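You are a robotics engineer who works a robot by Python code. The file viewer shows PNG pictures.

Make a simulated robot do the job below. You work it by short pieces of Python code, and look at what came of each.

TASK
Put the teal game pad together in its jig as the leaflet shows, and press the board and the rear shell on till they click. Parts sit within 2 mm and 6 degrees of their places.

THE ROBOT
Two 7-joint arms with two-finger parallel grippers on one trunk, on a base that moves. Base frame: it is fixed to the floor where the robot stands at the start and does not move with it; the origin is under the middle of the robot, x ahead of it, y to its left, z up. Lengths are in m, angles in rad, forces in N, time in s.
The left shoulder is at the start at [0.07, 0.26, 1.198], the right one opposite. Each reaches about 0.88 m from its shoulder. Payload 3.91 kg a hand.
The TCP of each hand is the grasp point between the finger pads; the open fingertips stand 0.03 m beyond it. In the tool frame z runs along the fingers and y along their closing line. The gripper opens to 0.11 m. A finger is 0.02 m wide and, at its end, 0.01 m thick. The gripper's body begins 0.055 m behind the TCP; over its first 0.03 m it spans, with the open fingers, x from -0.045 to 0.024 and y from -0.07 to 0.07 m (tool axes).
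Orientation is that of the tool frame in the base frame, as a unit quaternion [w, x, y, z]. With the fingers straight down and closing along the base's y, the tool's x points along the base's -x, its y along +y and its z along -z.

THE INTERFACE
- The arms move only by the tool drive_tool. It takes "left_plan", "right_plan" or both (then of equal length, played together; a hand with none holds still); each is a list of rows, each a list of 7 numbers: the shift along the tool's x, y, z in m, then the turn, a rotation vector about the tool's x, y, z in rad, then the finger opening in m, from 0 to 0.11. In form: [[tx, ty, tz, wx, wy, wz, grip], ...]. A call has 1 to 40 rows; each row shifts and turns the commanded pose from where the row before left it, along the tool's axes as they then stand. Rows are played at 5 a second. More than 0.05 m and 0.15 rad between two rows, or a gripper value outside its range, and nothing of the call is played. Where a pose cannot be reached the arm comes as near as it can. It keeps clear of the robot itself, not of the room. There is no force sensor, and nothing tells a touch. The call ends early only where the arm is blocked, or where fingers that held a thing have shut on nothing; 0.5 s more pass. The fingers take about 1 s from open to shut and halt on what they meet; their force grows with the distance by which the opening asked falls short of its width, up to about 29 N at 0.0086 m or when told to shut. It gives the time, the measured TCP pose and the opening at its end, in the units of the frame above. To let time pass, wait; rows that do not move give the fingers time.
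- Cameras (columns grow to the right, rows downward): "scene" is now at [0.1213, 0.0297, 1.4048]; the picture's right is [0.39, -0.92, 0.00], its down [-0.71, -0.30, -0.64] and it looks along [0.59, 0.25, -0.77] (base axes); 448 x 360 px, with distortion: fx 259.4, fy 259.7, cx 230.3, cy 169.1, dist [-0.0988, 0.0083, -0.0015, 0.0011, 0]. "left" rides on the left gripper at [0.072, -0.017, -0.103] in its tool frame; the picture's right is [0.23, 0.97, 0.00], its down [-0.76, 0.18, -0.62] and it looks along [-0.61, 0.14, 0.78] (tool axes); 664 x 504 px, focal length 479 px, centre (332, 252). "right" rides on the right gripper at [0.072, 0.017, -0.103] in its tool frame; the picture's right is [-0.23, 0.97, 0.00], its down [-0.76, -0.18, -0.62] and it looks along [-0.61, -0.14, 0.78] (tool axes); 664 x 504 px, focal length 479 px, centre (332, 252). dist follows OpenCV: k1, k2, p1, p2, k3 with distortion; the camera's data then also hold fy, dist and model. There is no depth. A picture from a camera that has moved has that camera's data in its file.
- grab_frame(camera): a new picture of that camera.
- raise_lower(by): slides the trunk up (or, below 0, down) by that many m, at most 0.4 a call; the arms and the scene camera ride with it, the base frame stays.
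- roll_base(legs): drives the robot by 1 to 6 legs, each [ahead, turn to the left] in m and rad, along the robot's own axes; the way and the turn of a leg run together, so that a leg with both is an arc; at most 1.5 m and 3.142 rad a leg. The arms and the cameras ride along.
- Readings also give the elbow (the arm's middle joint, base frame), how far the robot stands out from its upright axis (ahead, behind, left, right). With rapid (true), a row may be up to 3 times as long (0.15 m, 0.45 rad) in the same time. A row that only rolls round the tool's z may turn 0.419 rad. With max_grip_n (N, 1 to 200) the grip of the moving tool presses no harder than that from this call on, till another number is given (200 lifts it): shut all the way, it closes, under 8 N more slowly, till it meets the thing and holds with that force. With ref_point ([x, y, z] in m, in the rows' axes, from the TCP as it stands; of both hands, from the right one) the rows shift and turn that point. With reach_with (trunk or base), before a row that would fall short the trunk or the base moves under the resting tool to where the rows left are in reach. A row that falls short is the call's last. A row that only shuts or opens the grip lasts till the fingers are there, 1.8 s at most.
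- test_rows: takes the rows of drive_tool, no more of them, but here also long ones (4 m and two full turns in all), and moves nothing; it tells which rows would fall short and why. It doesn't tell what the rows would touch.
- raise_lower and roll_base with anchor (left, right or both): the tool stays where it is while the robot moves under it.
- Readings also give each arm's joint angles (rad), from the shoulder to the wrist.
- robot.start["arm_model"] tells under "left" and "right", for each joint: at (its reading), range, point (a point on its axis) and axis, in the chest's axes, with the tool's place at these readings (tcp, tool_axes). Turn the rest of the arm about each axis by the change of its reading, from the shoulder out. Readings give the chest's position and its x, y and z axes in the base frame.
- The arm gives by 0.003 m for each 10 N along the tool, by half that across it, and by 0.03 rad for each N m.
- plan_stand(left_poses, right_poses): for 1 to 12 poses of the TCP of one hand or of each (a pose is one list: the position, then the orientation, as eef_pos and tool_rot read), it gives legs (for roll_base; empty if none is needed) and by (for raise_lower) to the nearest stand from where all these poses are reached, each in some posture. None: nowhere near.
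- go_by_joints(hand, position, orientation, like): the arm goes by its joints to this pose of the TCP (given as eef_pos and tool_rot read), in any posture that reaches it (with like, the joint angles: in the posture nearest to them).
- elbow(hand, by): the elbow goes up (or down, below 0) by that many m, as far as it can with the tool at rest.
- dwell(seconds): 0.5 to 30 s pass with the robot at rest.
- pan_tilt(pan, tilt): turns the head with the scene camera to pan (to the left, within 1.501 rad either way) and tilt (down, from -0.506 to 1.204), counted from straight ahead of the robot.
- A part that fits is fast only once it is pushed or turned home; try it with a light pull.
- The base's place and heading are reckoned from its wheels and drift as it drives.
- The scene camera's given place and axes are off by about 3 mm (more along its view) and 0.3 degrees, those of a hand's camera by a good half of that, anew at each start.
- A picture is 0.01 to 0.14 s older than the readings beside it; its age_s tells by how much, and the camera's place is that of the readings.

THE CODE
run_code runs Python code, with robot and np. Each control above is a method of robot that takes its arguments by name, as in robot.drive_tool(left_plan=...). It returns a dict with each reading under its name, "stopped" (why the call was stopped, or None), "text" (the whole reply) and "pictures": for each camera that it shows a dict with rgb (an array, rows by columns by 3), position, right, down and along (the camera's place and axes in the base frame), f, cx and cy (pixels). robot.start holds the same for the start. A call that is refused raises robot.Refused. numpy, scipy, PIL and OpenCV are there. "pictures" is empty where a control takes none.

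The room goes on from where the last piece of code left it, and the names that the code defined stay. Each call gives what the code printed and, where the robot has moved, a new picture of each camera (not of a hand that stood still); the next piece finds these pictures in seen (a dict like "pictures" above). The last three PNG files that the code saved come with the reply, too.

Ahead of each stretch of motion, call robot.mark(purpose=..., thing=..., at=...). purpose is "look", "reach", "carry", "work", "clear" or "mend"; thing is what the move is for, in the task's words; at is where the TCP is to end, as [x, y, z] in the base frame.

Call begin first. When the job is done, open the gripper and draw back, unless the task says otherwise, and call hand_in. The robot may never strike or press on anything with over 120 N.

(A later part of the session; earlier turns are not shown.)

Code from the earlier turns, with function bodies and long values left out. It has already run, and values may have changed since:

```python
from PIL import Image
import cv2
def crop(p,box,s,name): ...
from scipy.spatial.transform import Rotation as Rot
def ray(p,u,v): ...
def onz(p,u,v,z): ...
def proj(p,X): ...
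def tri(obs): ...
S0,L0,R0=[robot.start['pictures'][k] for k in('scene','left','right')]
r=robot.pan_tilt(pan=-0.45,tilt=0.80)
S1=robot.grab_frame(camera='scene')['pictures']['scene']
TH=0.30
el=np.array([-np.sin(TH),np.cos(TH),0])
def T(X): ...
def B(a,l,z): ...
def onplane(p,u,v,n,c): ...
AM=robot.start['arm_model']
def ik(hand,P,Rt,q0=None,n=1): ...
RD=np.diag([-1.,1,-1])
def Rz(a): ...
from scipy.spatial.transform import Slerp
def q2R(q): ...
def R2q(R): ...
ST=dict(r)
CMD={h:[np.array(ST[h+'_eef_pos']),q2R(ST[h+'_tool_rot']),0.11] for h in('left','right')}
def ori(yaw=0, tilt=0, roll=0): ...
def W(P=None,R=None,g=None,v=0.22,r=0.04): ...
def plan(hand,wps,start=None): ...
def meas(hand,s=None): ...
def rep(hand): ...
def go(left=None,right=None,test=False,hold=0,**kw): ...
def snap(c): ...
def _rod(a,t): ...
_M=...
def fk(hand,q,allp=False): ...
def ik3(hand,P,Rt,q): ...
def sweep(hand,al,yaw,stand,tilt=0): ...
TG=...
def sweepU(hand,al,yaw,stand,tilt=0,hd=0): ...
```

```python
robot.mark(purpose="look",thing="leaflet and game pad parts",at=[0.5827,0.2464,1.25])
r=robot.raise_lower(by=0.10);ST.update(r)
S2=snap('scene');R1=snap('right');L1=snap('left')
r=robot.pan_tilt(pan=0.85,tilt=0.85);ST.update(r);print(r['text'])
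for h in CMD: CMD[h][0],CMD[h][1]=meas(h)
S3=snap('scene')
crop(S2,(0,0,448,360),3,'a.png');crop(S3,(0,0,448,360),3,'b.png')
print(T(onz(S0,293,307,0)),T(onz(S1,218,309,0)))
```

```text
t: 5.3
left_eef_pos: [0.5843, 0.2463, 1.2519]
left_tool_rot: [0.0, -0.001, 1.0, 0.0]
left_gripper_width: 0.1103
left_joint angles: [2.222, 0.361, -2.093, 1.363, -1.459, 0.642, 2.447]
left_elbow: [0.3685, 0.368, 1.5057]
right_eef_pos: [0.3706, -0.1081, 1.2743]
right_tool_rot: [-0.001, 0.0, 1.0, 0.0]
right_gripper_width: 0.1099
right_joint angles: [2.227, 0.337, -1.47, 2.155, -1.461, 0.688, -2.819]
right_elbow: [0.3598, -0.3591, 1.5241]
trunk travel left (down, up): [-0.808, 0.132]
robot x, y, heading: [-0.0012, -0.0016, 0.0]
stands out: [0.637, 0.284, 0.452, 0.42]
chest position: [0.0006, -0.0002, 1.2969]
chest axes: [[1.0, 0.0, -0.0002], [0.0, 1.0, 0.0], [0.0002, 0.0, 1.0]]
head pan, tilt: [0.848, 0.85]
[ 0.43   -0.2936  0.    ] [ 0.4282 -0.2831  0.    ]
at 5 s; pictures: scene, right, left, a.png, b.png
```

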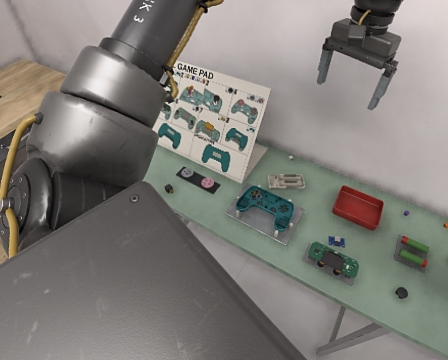

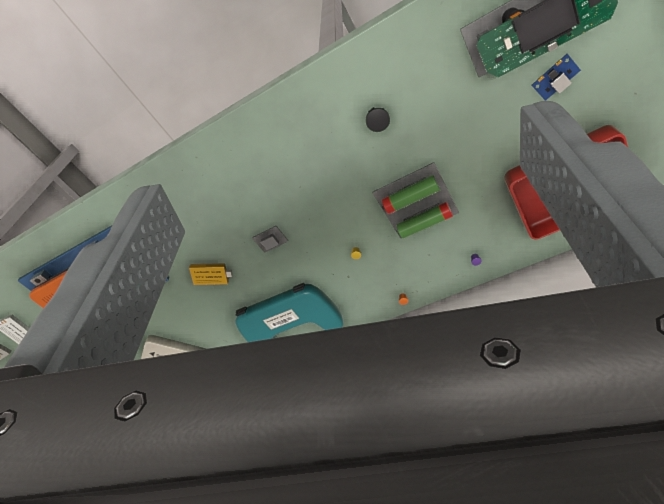

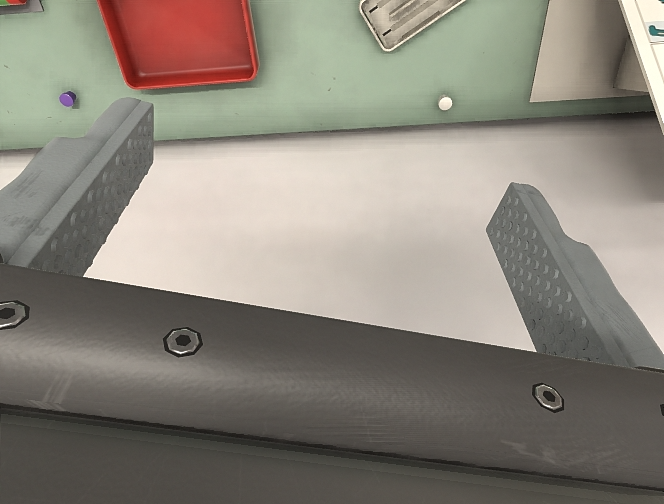

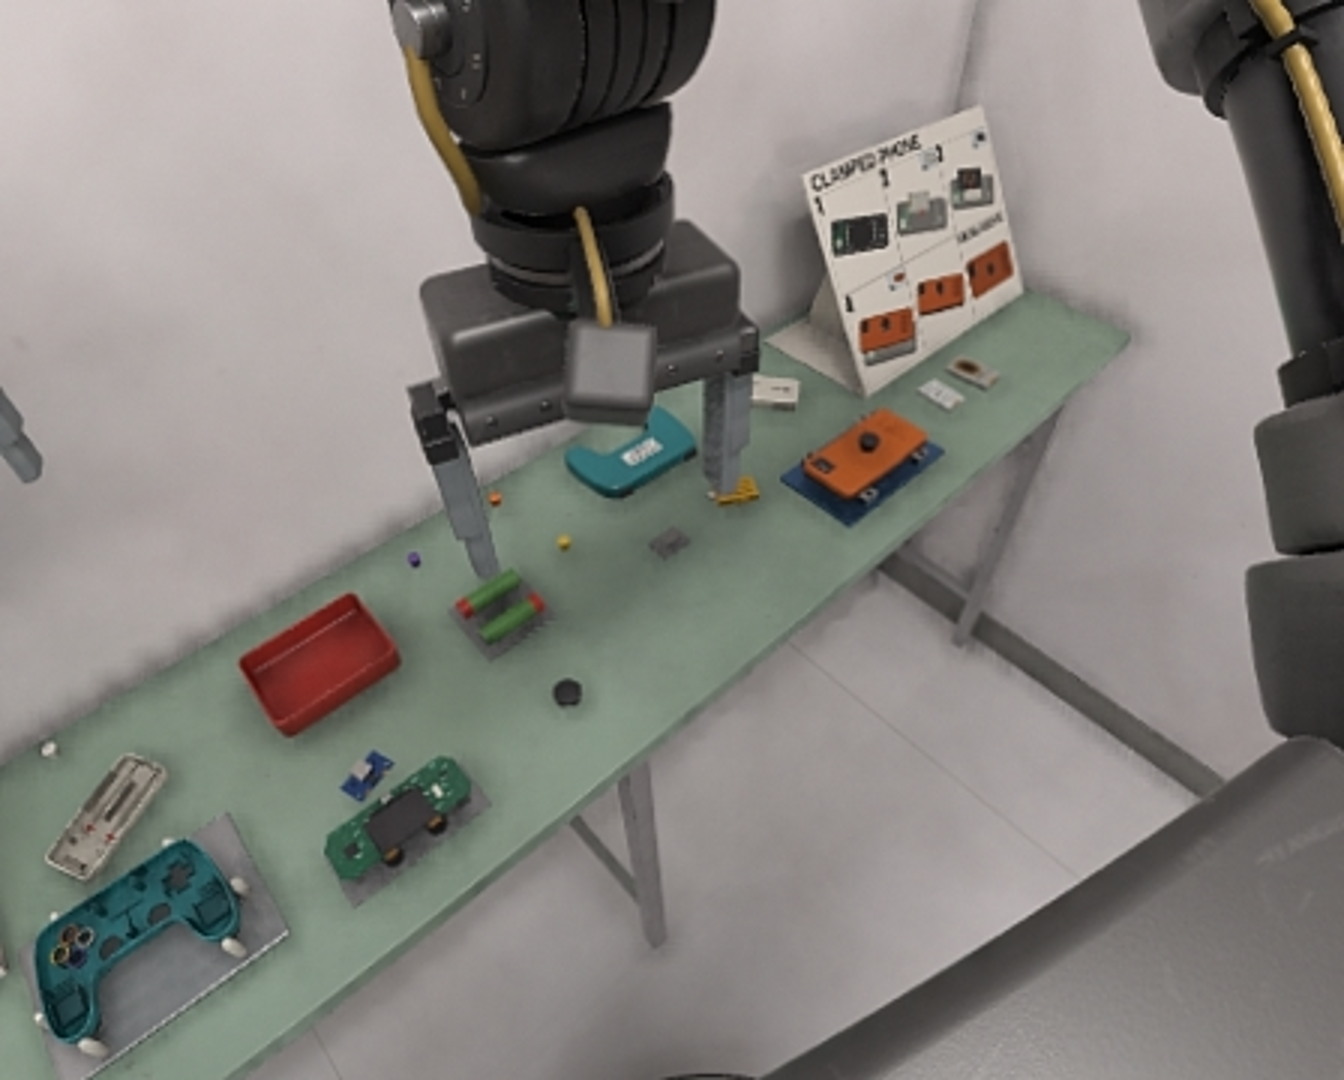

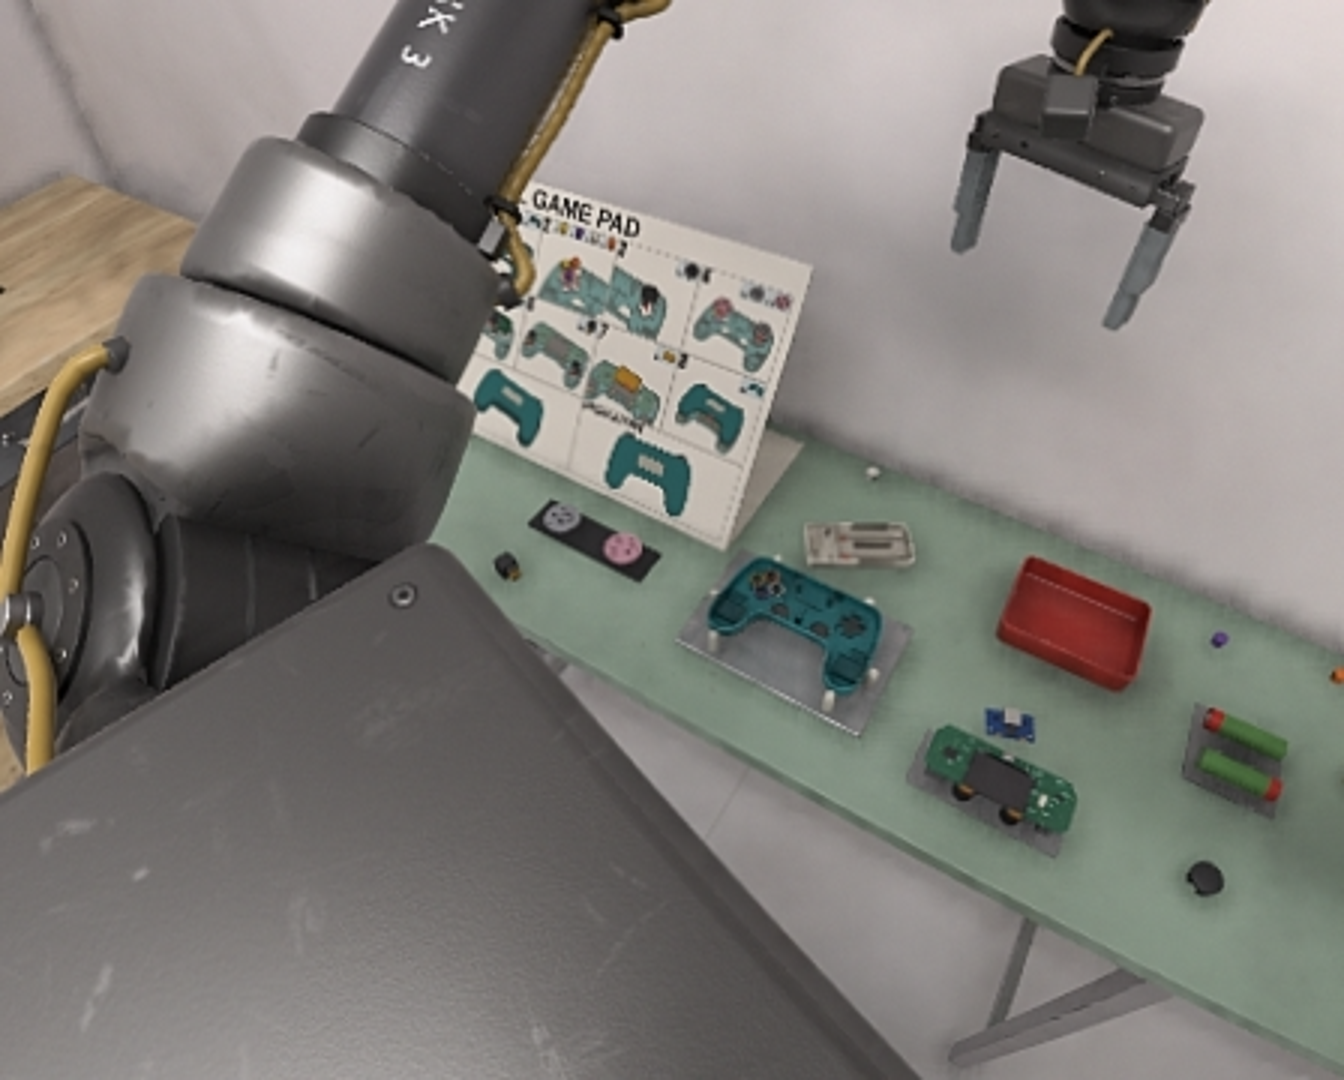

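```python
def test(**k):
    o=go(test=True,**k)
test(left=[W(B(0.40,0.48,1.15),ori(-8,3))])
test(left=[W(B(0.40,0.48,1.15),ori(-8,3)),W(B(0.48,0.47,1.18),ori(-13,25))])
```

```text
13 rows: left hand would fall short: row 9, 10, 11, 12, 13 (row 9: joint 3, 5 at its end (1 is at the shoulder); short by 0.026 m and 0.0 rad; another posture of the arm reaches the last pose; with reach_with the robot looks for a place from which the rows are in reach)
15 rows: left hand would fall short: row 9, 10, 11, 12 (row 9: joint 3, 5 at its end (1 is at the shoulder); short by 0.043 m and 0.017 rad; another posture of the arm reaches the last pose; with reach_with the robot looks for a place from which the rows are in reach)
at 5 s; pictures: scene
```

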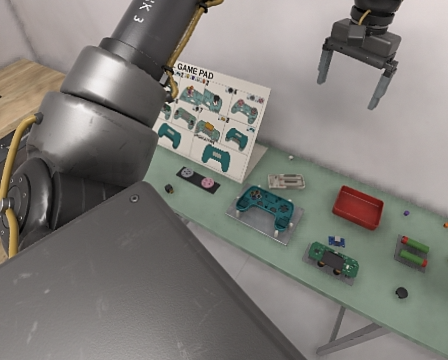

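```python
CAMT={}
for h,p in(('left',L0),('right',R0)):
    P,R=meas(h,robot.start);CAMT[h]=(R.T@(p['position']-P),R.T@np.stack([p['right'],p['down'],p['along']],1));print(CAMT[h])
def vcam(h,P,R):
    t,A=CAMT[h];A=R@A
    return dict(position=P+R@t,right=A[:,0],down=A[:,1],along=A[:,2],f=479.3,cx=332.,cy=252.)
print(T(tri([(S0,144,52),(S3,270.7,88.7)])[0]),T(tri([(S0,149.5,167),(S3,241.7,183)])[0]))
print('white',T(tri([(S0,193.7,124.7),(L0,466,146.5),(L1,445.5,103.5),(S3,290.7,157)])[0]))
print('purple',T(tri([(S0,318.7,139),(L0,17.5,141.5),(L1,66.5,100),(R1,476.3,260.5)])[0]))
print('back edge',T(onz(L0,300,178.5,.862)),T(onz(L1,300,135.5,.862)),T(onz(R1,500,275,.862)))
pts=[B(.70,.28,1.09),B(.70,.67,1.09),B(.62,.28,.95),B(.62,.67,.95),B(.66,.58,1.02)]
for P,R in[(B(0.48,0.44,1.19),ori(-13,24)),(B(0.50,0.44,1.19),ori(-13,26)),(B(0.49,0.45,1.18),ori(-13,28))]:
    print(proj(vcam('left',P,R),pts).round().tolist());test(left=[W(P,R)])
```

```text
(array([ 0.0717, -0.0174, -0.1042]), array([[ 0.224 , -0.7622, -0.6075],
       [ 0.9746,  0.1757,  0.1389],
       [ 0.0008, -0.6231,  0.7821]]))
(array([ 0.0734,  0.0165, -0.1031]), array([[-0.2273, -0.7603, -0.6085],
       [ 0.9738, -0.178 , -0.1414],
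       [-0.0009, -0.6247,  0.7809]]))
[0.7279 0.2671 1.112 ] [0.5725 0.2643 0.8532]
white [0.7591 0.1736 0.8569]
purple [ 0.7218 -0.2197  0.8663]
back edge [0.7782 0.0213 0.862 ] [0.7816 0.0172 0.862 ] [ 0.7703 -0.1986  0.862 ]
[[148.0, 248.0], [662.0, 286.0], [160.0, 42.0], [682.0, 66.0], [546.0, 169.0]]
11 rows: left hand would fall short: row 9, 10, 11 (row 9: joint 1, 3, 5 at its end (1 is at the shoulder); short by 0.042 m and 0.035 rad; another posture of the arm reaches the last pose; with reach_with the robot looks for a place from which the rows are in reach)
[[141.0, 224.0], [681.0, 266.0], [152.0, 4.0], [710.0, 30.0], [561.0, 141.0]]
11 rows: left hand would fall short: row 9, 10, 11 (row 9: joint 1, 3, 5 at its end (1 is at the shoulder); short by 0.033 m and 0.035 rad; another posture of the arm reaches the last pose; with reach_with the robot looks for a place from which the rows are in reach)
[[132.0, 229.0], [663.0, 275.0], [140.0, 10.0], [698.0, 39.0], [547.0, 151.0]]
11 rows: left hand would fall short: row 8, 9, 10, 11 (row 8: joint 1, 3, 5 at its end (1 is at the shoulder); short by 0.003 m and 0.0 rad; another posture of the arm reaches the last pose; with reach_with the robot looks for a place from which the rows are in reach)
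at 5 s; pictures: scene
```

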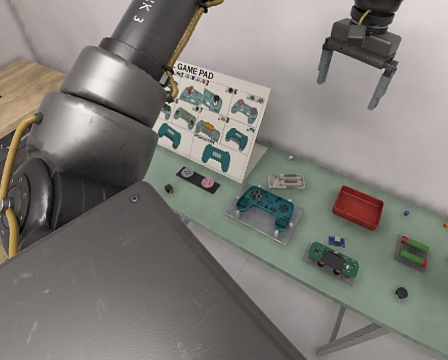

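```python
def grid(p,box,s,name,step=10,pts=None,gam=1.0):
    a=p['rgb'] if isinstance(p,dict) else p
    if gam!=1:a=(255*(a/255.)**gam).astype(np.uint8)
    im=np.array(Image.fromarray(a).crop(box).resize((int((box[2]-box[0])*s),int((box[3]-box[1])*s)),Image.BICUBIC))
    for u in range(-(-box[0]//step)*step,box[2],step):
        x=int((u-box[0]+.5)*s);cv2.line(im,(x,0),(x,8),(255,255,0),1);cv2.putText(im,str(u),(x-12,20),0,.4,(255,255,0),1)
    for v in range(-(-box[1]//step)*step,box[3],step):
        y=int((v-box[1]+.5)*s);cv2.line(im,(0,y),(8,y),(255,255,0),1);cv2.putText(im,str(v),(10,y+4),0,.4,(255,255,0),1)
    cols=[(255,0,0),(0,255,0),(0,128,255),(255,0,255),(255,255,0),(0,255,255)]
    for i,P in enumerate(pts or []):
        for u,v in np.atleast_2d(P):cv2.circle(im,(int(round((u-box[0]+.5)*s)),int(round((v-box[1]+.5)*s))),1 if len(np.atleast_2d(P))>12 else 3,cols[i%6],-1)
    if name:Image.fromarray(im).save(name)
    return im
grid(S1,(250,0,448,150),7,'a.png')
grid(S1,(250,150,448,290),7,'b.png')
grid(S0,(20,200,340,320),4.5,'c.png',20)
```

```text
at 5 s; pictures: a.png, b.png, c.png
```

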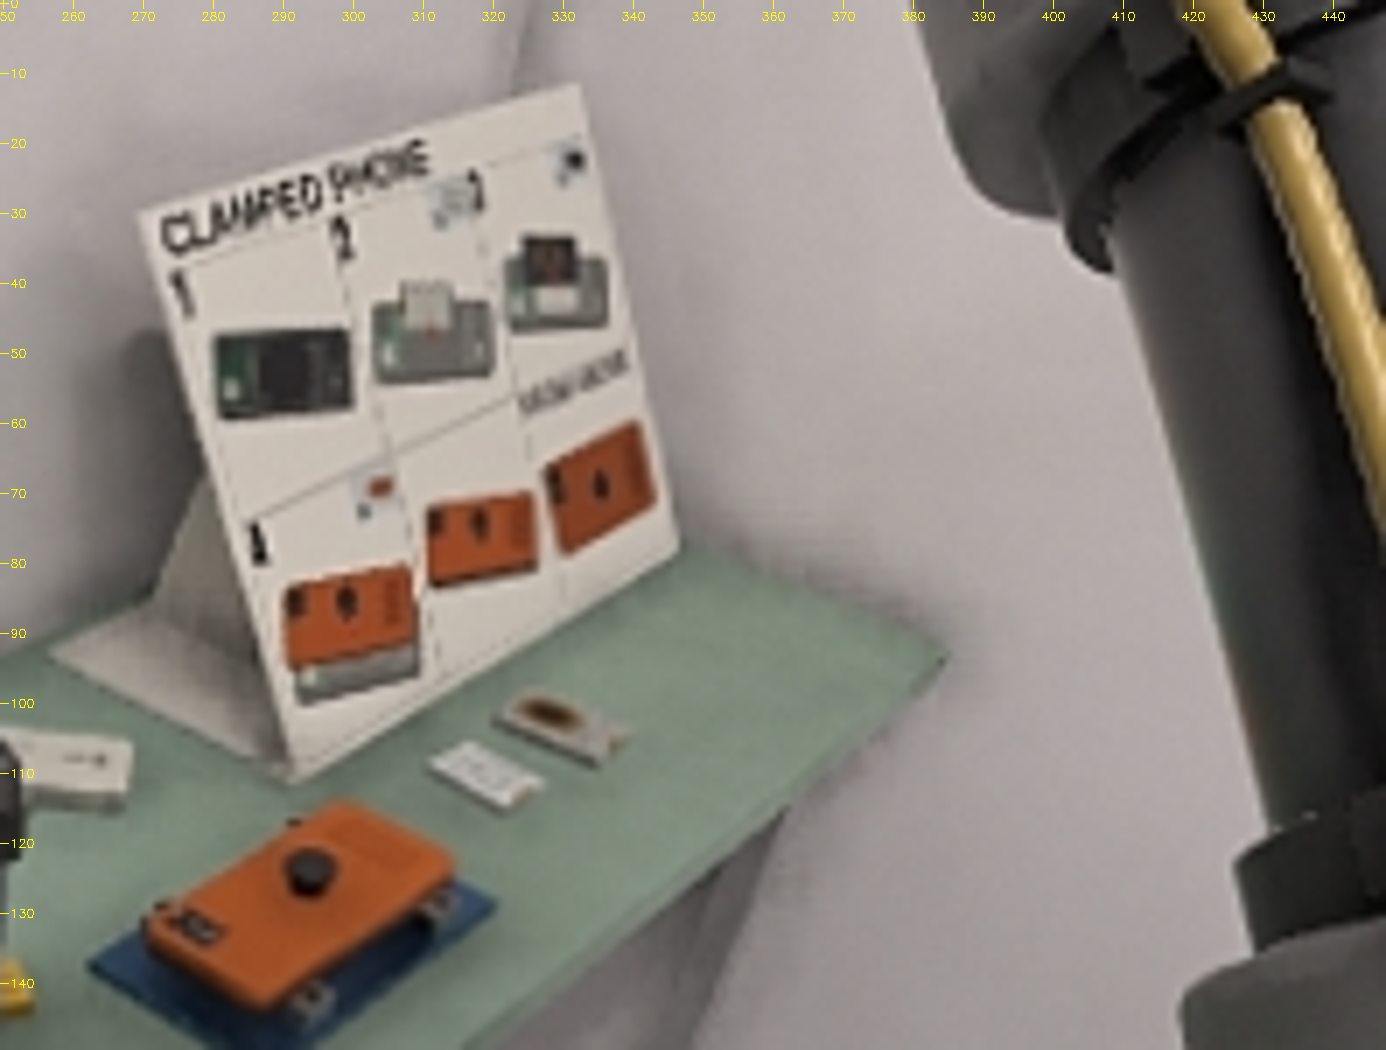

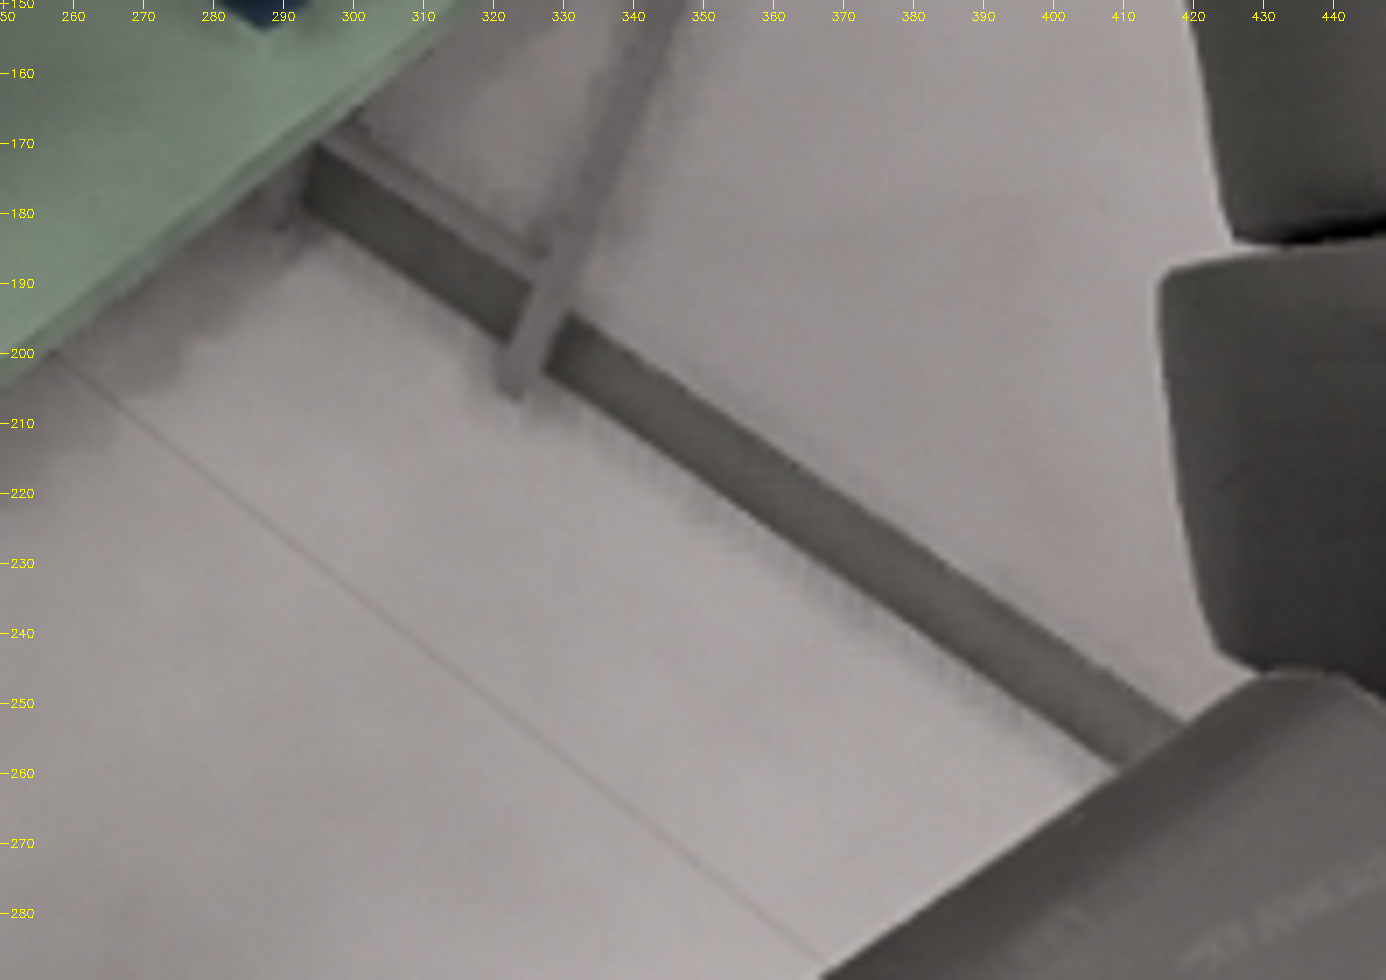

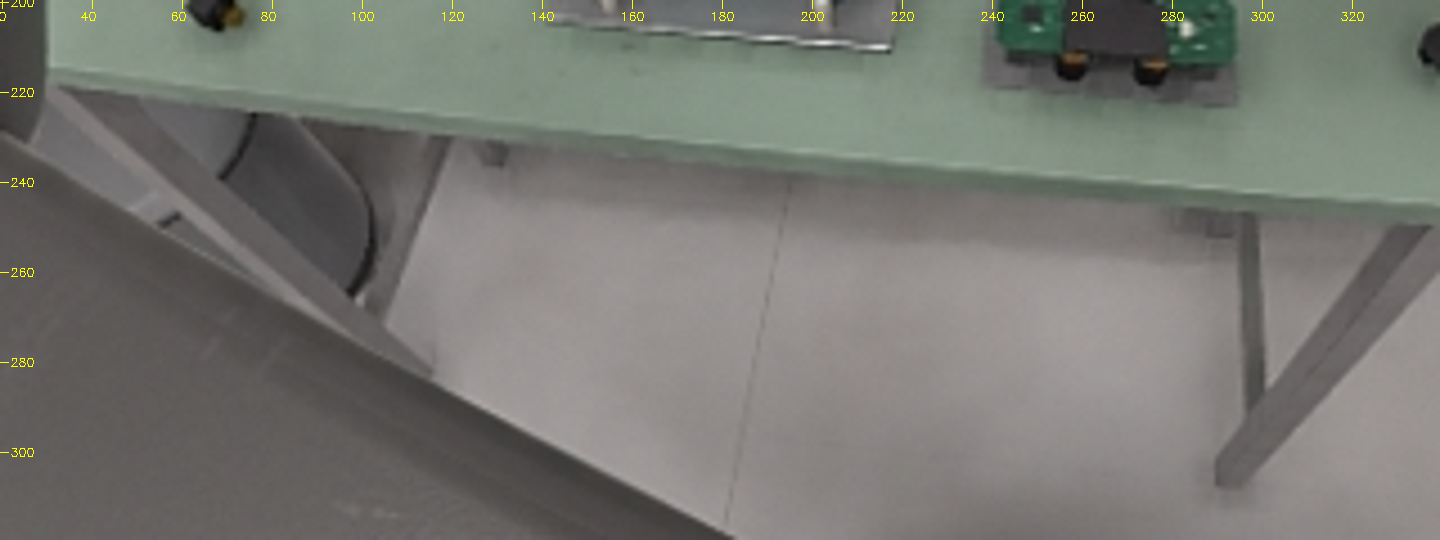

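```python
print(T(onz(S1,293,178.5,0)),T(onz(S1,327,202.5,0)),T(onz(S1,409,259,0)))
print('table corner',T(onz(S1,385,93,.858)),'legs',T(onz(S0,115,282,0)),T(onz(S0,129,236,0)),T(onz(S1,323,207,0)))
for l in(-1.28,-1.30,-1.32):print(l,T(onplane(S1,324.5,3,el,l)),T(onplane(S2,326,3,el,l)),T(onplane(S2,320.5,36,el,l)))
def feas(hand,P,R,q0=None,chest=None,Rc=None):
    chest=np.array(ST['chest position']) if chest is None else chest
    Rc=np.array(ST['chest axes']).T if Rc is None else Rc
    q,e=ik(hand,Rc.T@(P-chest),Rc.T@R,q0 if q0 is not None else ST[hand+'_joint angles'])
    return q.round(2),round(e,4)
for P,R in[(B(0.48,0.44,1.15),ori(-13,28)),(B(0.47,0.43,1.12),ori(-13,34)),(B(0.54,0.44,1.23),ori(-13,10)),(B(0.55,0.46,1.24),ori(-13,8)),(B(0.46,0.44,1.08),ori(-13,42)),(B(.745,.174,.893),ori(-5,18)),(B(.53,.19,.91),ori(-5,18)),(B(.53,.19,.96),ori(-25,18))]:
    print(proj(vcam('left',P,R),pts).round().tolist(),feas('left',P,R));test(left=[W(P,R)])
```

```text
[ 0.7253 -1.2771  0.    ] [ 0.4275 -1.2712  0.    ] [-0.1598 -1.2727  0.    ]
table corner [ 0.3767 -1.2549  0.858 ] legs [0.4553 0.6441 0.    ] [0.7258 0.654  0.    ] [ 0.4256 -1.2187  0.    ]
-1.28 [ 0.7794 -1.28    1.136 ] [ 0.7724 -1.28    1.2368] [ 0.7654 -1.28    1.0906]
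-1.3 [ 0.7906 -1.3     1.1315] [ 0.7834 -1.3     1.2323] [ 0.7763 -1.3     1.0837]
-1.32 [ 0.8017 -1.32    1.1269] [ 0.7944 -1.32    1.2278] [ 0.7872 -1.32    1.0767]
[[140.0, 272.0], [676.0, 321.0], [148.0, 52.0], [713.0, 85.0], [559.0, 196.0]] (array([ 2.79,  1.47, -2.56,  2.2 , -1.46, -0.08,  2.33]), np.float64(0.0898))
11 rows: left hand would fall short: row 9, 10, 11 (row 9: joint 3, 5 at its end (1 is at the shoulder); short by 0.041 m and 0.052 rad; another posture of the arm reaches the last pose; with reach_with the robot looks for a place from which the rows are in reach)
[[155.0, 279.0], [690.0, 342.0], [159.0, 56.0], [752.0, 103.0], [581.0, 215.0]] (array([ 1.87,  1.93, -1.51,  2.4 , -1.37, -0.12,  2.1 ]), np.float64(0.0))
11 rows: left hand would fall short: row 9, 10, 11 (row 9: joint 3, 5 at its end (1 is at the shoulder); short by 0.04 m and 0.052 rad; another posture of the arm reaches the last pose; with reach_with the robot looks for a place from which the rows are in reach)
[[120.0, 239.0], [673.0, 253.0], [145.0, 40.0], [649.0, 47.0], [536.0, 143.0]] (array([ 2.79,  1.21, -2.56,  1.8 , -1.46,  0.3 ,  2.09]), np.float64(0.063))
10 rows: left hand would fall short: row 8, 9, 10 (row 8: joint 3, 5 at its end (1 is at the shoulder); short by 0.016 m and 0.0 rad; another posture of the arm reaches the last pose; with reach_with the robot looks for a place from which the rows are in reach)
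[[90.0, 230.0], [642.0, 241.0], [120.0, 36.0], [615.0, 41.0], [505.0, 134.0]] (array([ 2.76,  1.2 , -2.56,  1.67, -1.46,  0.31,  1.97]), np.float64(0.0716))
11 rows: left hand would fall short: row 9, 10, 11 (row 9: joint 3, 5 at its end (1 is at the shoulder); short by 0.041 m and 0.017 rad; another posture of the arm reaches the last pose; with reach_with the robot looks for a place from which the rows are in reach)
[[147.0, 284.0], [669.0, 362.0], [140.0, 63.0], [759.0, 131.0], [569.0, 238.0]] (array([ 2.19,  2.16, -1.82,  2.4 , -1.3 , -0.25,  1.83]), np.float64(0.0))
12 rows: left hand would fall short: row 9, 10, 11, 12 (row 9: joint 3, 4, 5 at its end (1 is at the shoulder); short by 0.021 m and 0.035 rad; another posture of the arm reaches the last pose; with reach_with the robot looks for a place from which the rows are in reach)
[[-3492.0, -5421.0], [17064.0, 7004.0], [-83707.0, 10653.0], [9822.0, 923.0], [14569.0, 3905.0]] (array([ 1.5 ,  0.61, -2.07,  1.19, -0.84, -0.1 ,  2.42]), np.float64(0.0))
10 rows: every row is in reach
[[486.0, 929.0], [1389.0, 961.0], [527.0, 475.0], [1376.0, 561.0], [1201.0, 743.0]] (array([ 1.6 ,  0.84, -2.19,  2.12, -0.98, -0.59,  2.96]), np.float64(0.0))
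10 rows: every row is in reach
[[658.0, 780.0], [3110.0, 1168.0], [614.0, 326.0], [2689.0, 267.0], [2059.0, 633.0]] (array([ 1.74,  0.95, -2.19,  2.21, -0.95, -0.46,  2.56]), np.float64(0.0))
9 rows: every row is in reach
at 5 s; pictures: scene
```

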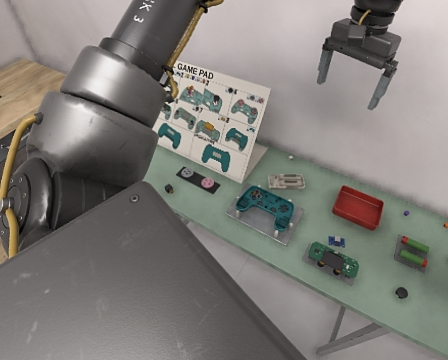

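```python
print('rear',T(tri([(R1,281,320),(S2,214,150.3)])[0]),'orange',T(tri([(R1,404,301),(S2,165,166),(S0,355.7,138)])[0]),'batt',T(tri([(R1,208.5,275),(R0,192,327),(S2,246,163.5)])[0]))
TG['left']['motor2']=(.45,.63)
for stand,hd in[((0.06,0.01,1.297),0.18)]:
  print(stand)
  for h in TG:
    for n,al in TG[h].items():
        t={'white':18,'orange':10}.get(n,0)
        print(h.ljust(5),n.ljust(7),*[sweepU(h,(*al,z),0,stand,t,hd) for z in(.89,0.98)])
  print('look',sweepU('left',(.55,.46,1.24),-13,stand,8,hd),sweepU('left',(.51,.45,1.2),-13,stand,20,hd))
  for y in(-90,-45,0,45,90):print('holes',y,sweepU('right',(.54,.19,.91),y,stand,10,hd))
```

```text
rear [ 0.7706 -0.5895  0.7628] orange [ 0.7383 -0.3386  0.866 ] batt [ 0.572  -0.5777  0.8383]
(0.06, 0.01, 1.297)
right purple  .........55555 [-3.56 -4.10] .......5555555 [-3.54 -3.90]
right orange  .............5 [-3.78 -4.51] .........55555 [-3.78 -4.19]
right yellow  .........55555 [-3.76 -4.06] .......5555555 [-3.74 -3.91]
right dpad    .......5555555 [-3.22 -3.26] ......55555555 [-3.10 -3.06]
right batt    .............. [-4.31 -4.61] .........55555 [-4.36 -4.45]
right rear    ...........555 [-4.17 -4.77] .......5555555 [-4.23 -4.53]
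right board   ......55555555 [-2.71 -2.82] ......55555555 [-2.62 -2.64]
right holes   22.....5555555 [-2.97 -3.37] 22....55555522 [-2.82 -3.12]
right jig     .......5555555 [-2.63 -3.17] ......55555555 [-2.51 -2.95]
left  white   .............. [ 2.71  1.16] .............. [ 2.83  1.54]
left  padG    ........555555 [ 2.48  2.18] .......5555555 [ 2.53  2.33]
left  padP    ........555555 [ 2.71  2.41] ......55555555 [ 2.77  2.60]
left  motor   ........555555 [ 2.49  2.32] .......5555555 [ 2.56  2.48]
left  holes   .......5555555 [ 3.05  2.66] ......55555555 [ 3.13  2.84]
left  jigR    ......55555555 [ 3.40  3.06] ......55555555 [ 3.51  3.22]
left  board   22222255222222               22222255222222              
left  motor2  ..........5555 [ 1.93  1.54] .......5555555 [ 1.92  1.71]
look ....5555555555 [ 2.13  1.99] .......5555555 [ 2.28  2.18]
holes -90 22222222222222              
holes -45 22222255222222              
holes 0 22.....5555552 [-2.83 -3.18]
holes 45 2.......555555 [-3.49 -4.04]
holes 90 .........55555 [-4.20 -4.96]
at 5 s; pictures: none, as the robot has not moved
```

```python
robot.mark(purpose="reach",thing="stand in front of the jig",at=[0.455,0.51,1.25])
r=robot.roll_base(legs=[[0.06,0.50]]);ST.update(r);print(r['text'])
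for h in CMD: CMD[h][0],CMD[h][1]=meas(h);rep(h)
for P,R in[(B(0.55,0.46,1.24),ori(-13,8)),(B(0.51,0.46,1.20),ori(-13,20)),(B(0.515,0.47,1.20),ori(-13,19))]:
    print(proj(vcam('left',P,R),pts).round().tolist(),feas('left',P,R));test(left=[W(P,R)])
S4=snap('scene');R2=snap('right');L2=snap('left')
```

```text
t: 7.8
left_eef_pos: [0.4595, 0.5051, 1.2525]
left_tool_rot: [0.0, -0.24, 0.971, 0.0]
left_gripper_width: 0.1103
left_joint angles: [2.222, 0.361, -2.091, 1.363, -1.461, 0.641, 2.445]
left_elbow: [0.2131, 0.5121, 1.5061]
right_eef_pos: [0.4383, 0.0913, 1.2752]
right_tool_rot: [0.001, -0.24, 0.971, -0.001]
right_gripper_width: 0.1099
right_joint angles: [2.229, 0.335, -1.471, 2.154, -1.461, 0.688, -2.822]
right_elbow: [0.5421, -0.1353, 1.5237]
trunk travel left (down, up): [-0.808, 0.132]
robot x, y, heading: [0.0594, 0.016, 0.485]
stands out: [0.636, 0.284, 0.451, 0.421]
chest position: [0.0589, 0.0133, 1.2982]
chest axes: [[0.8844, 0.4667, 0.0], [-0.4667, 0.8844, 0.0006], [0.0003, -0.0006, 1.0]]
head pan, tilt: [0.848, 0.85]
left t 7.8 T [0.5882 0.3467 1.2525] err mm [0. 0. 0.] rot err deg [0. 0. 0.] w 0.1103 q [2.222, 0.361, -2.091, 1.363, -1.461, 0.641, 2.445] elbow [0.3549 0.4263 1.5061] chest z 1.2982
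right t 7.8 T [ 0.4457 -0.0423  1.2752] err mm [0. 0. 0.] rot err deg [0. 0. 0.] w 0.1099 q [2.229, 0.335, -1.471, 2.154, -1.461, 0.688, -2.822] elbow [ 0.4779 -0.2895  1.5237] chest z 1.2982
[[90.0, 230.0], [642.0, 241.0], [120.0, 36.0], [615.0, 41.0], [505.0, 134.0]] (array([ 2.28,  0.7 , -2.11,  1.55, -1.39,  0.47,  1.94]), np.float64(0.0))
5 rows: every row is in reach
[[107.0, 238.0], [649.0, 270.0], [123.0, 26.0], [657.0, 44.0], [523.0, 150.0]] (array([ 2.29,  0.97, -2.08,  1.94, -1.21,  0.22,  2.13]), np.float64(0.0))
5 rows: every row is in reach
[[90.0, 240.0], [636.0, 270.0], [108.0, 26.0], [642.0, 43.0], [509.0, 149.0]] (array([ 2.3 ,  0.96, -2.11,  1.89, -1.21,  0.25,  2.09]), np.float64(0.0))
5 rows: every row is in reach
at 8 s; pictures: scene, right, left
```

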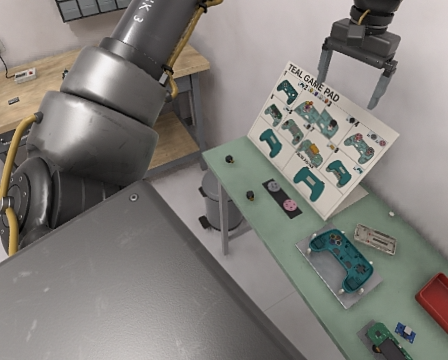

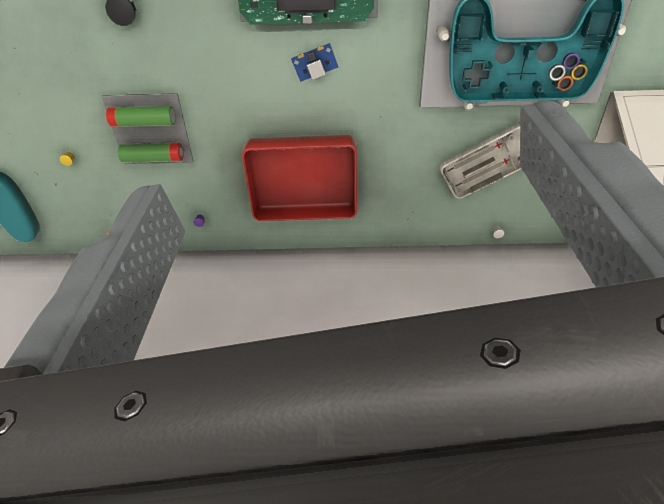

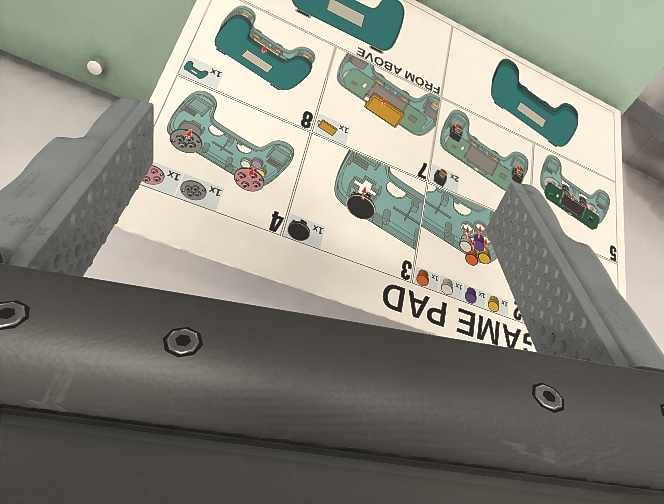

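```python
def rect(p,O,U,V,w,h,res,name=None,gam=1):
    xs=np.arange(0,w,res);ys=np.arange(0,h,res);X,Y=np.meshgrid(xs,ys)
    uv=proj(p,O+X.reshape(-1,1)*U+Y.reshape(-1,1)*V).astype(np.float32).reshape(len(ys),len(xs),2)
    im=cv2.remap(p['rgb'],uv[...,0],uv[...,1],cv2.INTER_CUBIC)
    if gam!=1:im=(255*(im/255.)**gam).astype(np.uint8)
    if name:Image.fromarray(im).save(name)
    return im
top=B(.728,.70,1.112);bot=B(.572,.70,.853);V=(bot-top)/np.linalg.norm(bot-top)
rect(L2,top,-el,V,.46,.31,.0003,'a.png')
rect(L2,top-el*.02+V*.03,-el,V,.25,.2,.00017,'b.png')
rect(L2,top-el*.21+V*.03,-el,V,.25,.2,.00017,'c.png');
```

```text
at 8 s; pictures: a.png, b.png, c.png
```

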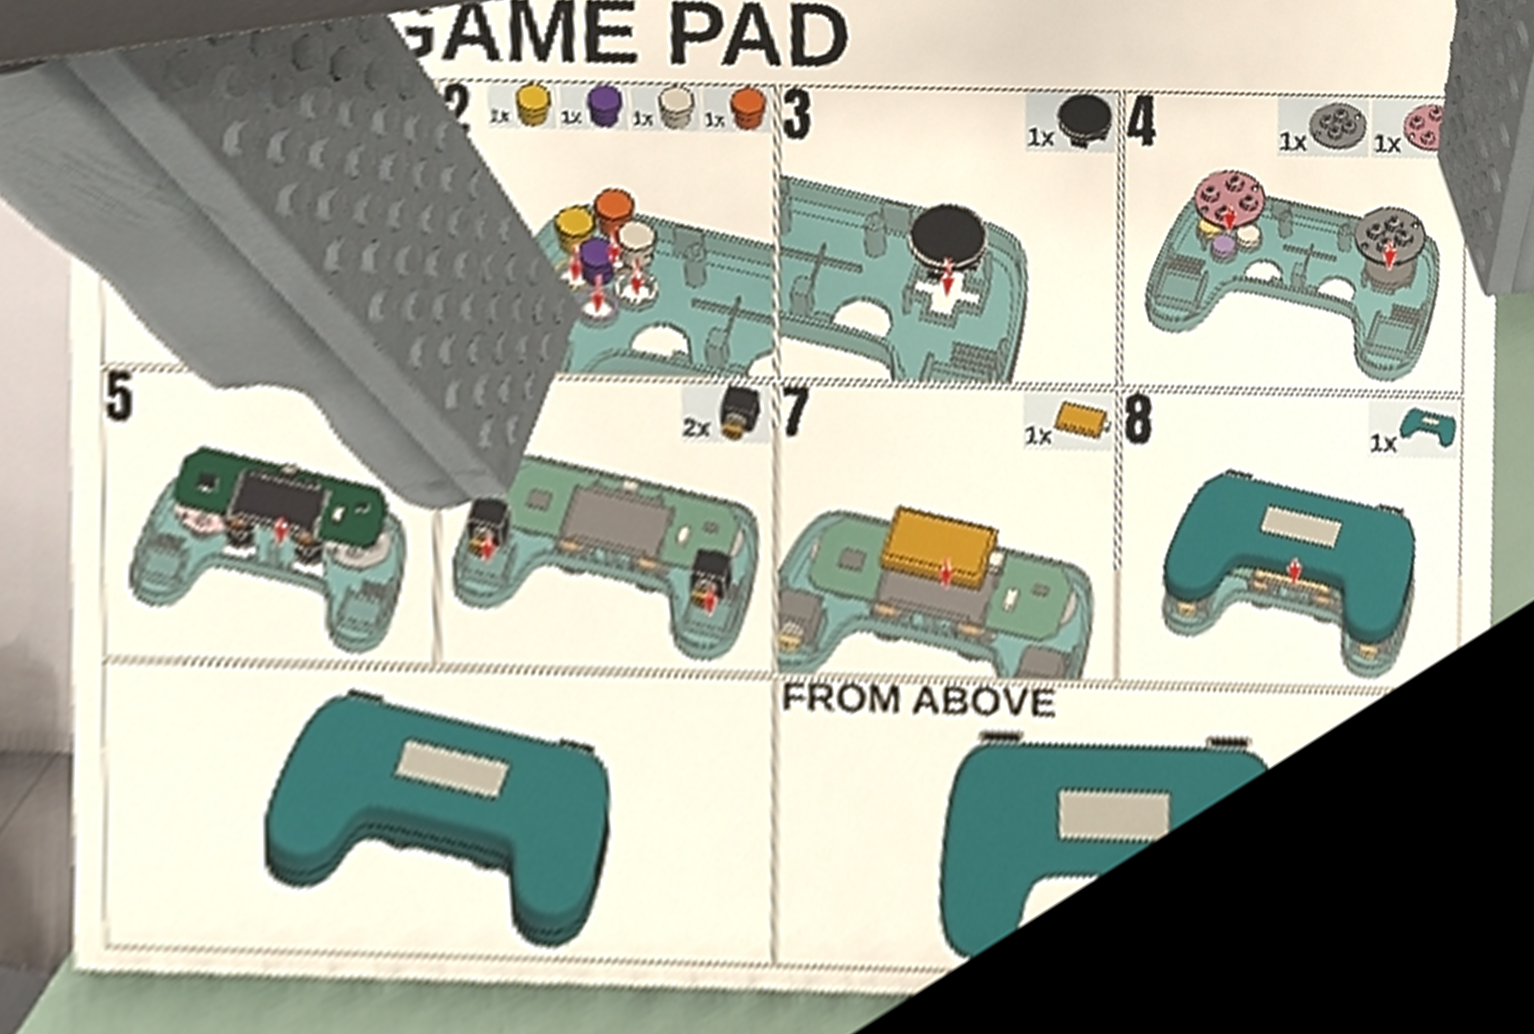

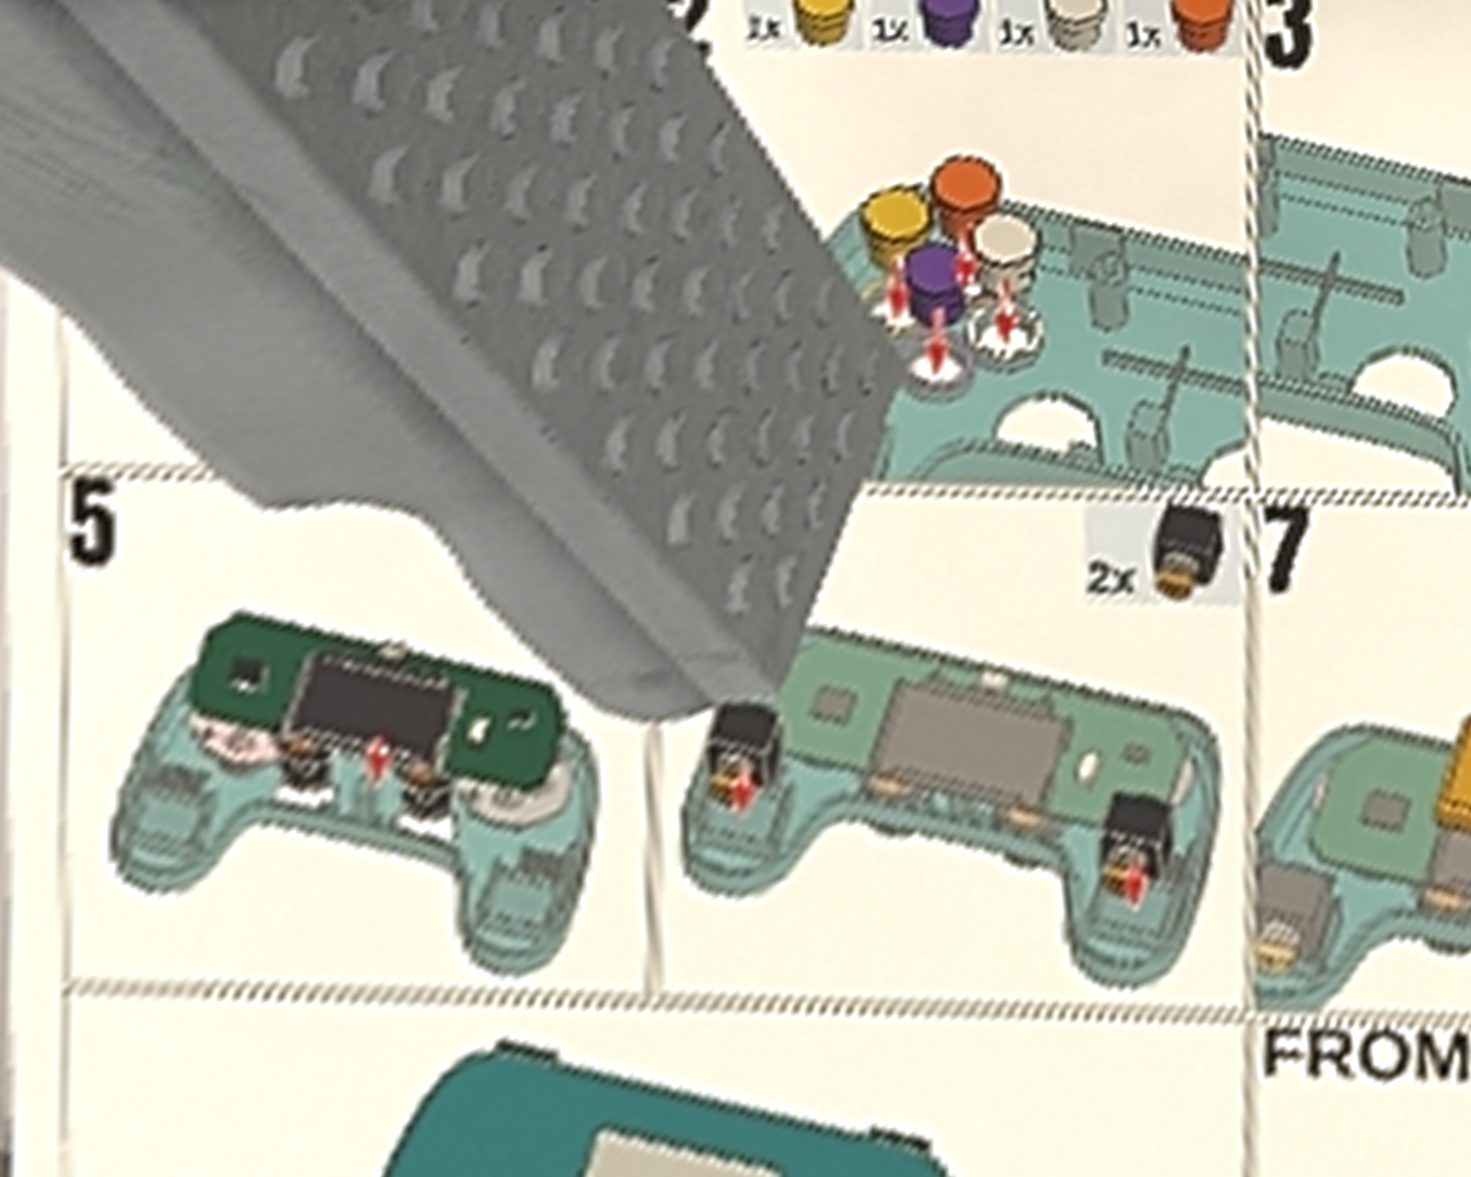

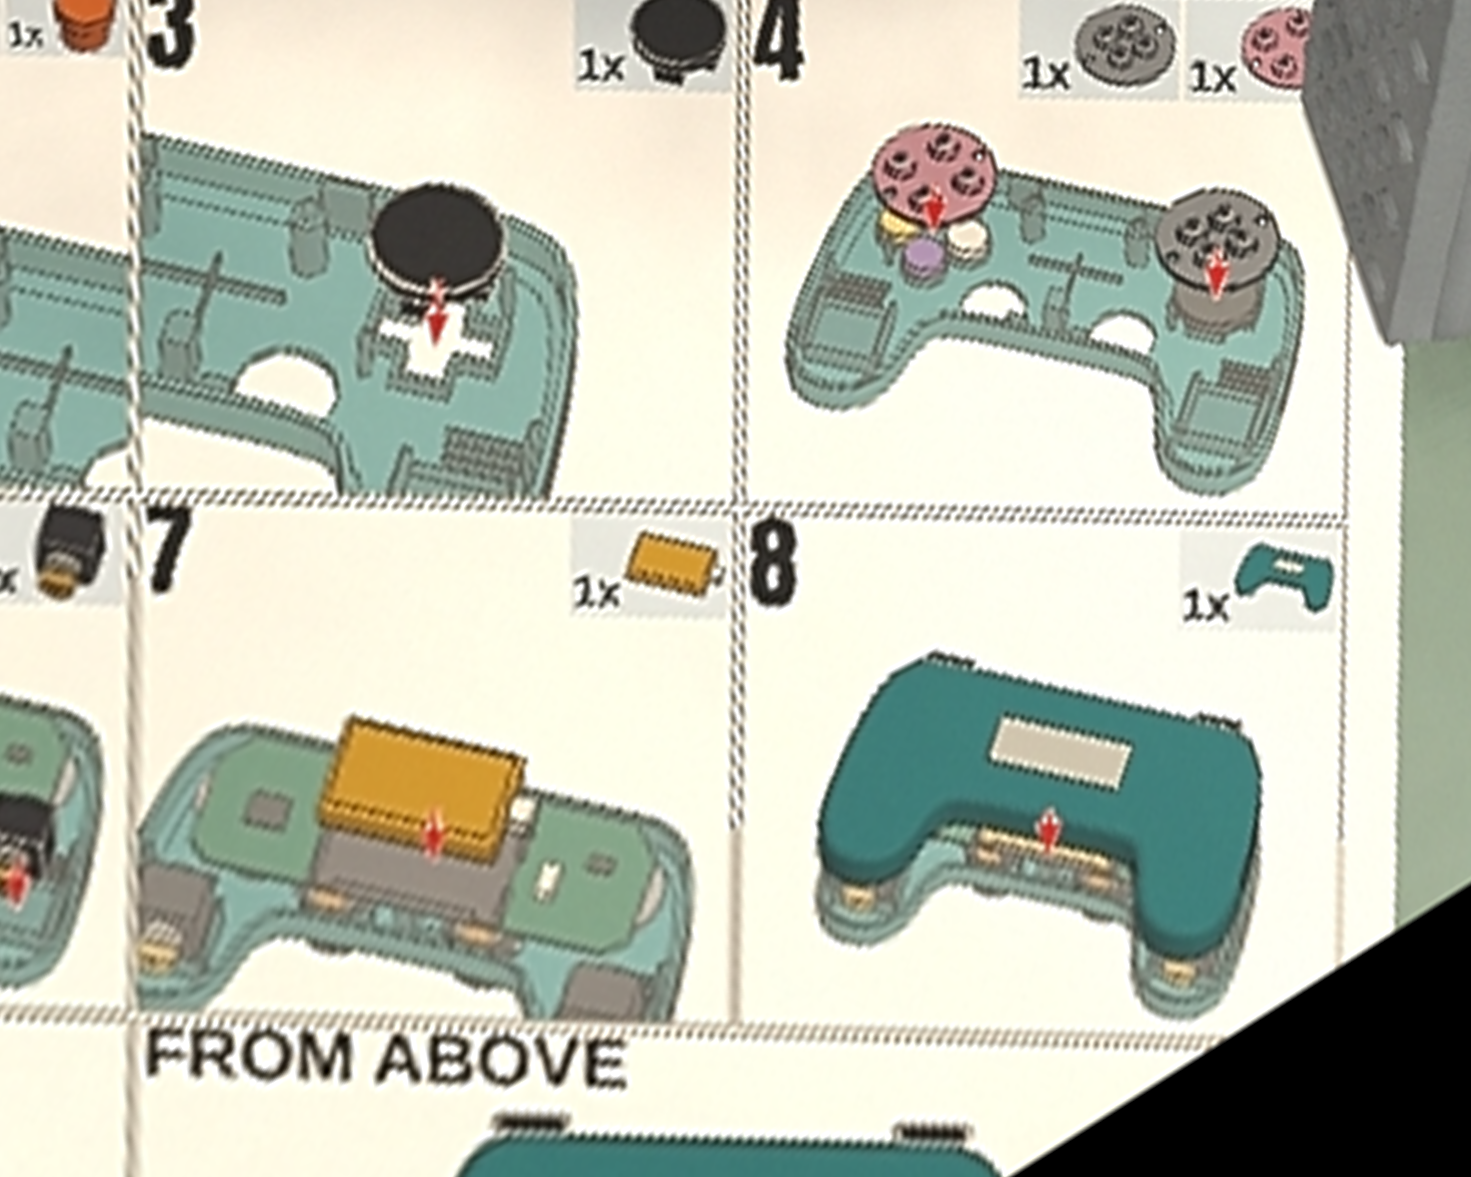

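```python
grid(R2,(410,0,664,130),6,'a.png')
grid(S4,(200,130,448,330),6,'b.png')
grid(R2,(0,0,400,260),4,'c.png',20);
```

```text
at 8 s; pictures: a.png, b.png, c.png
```

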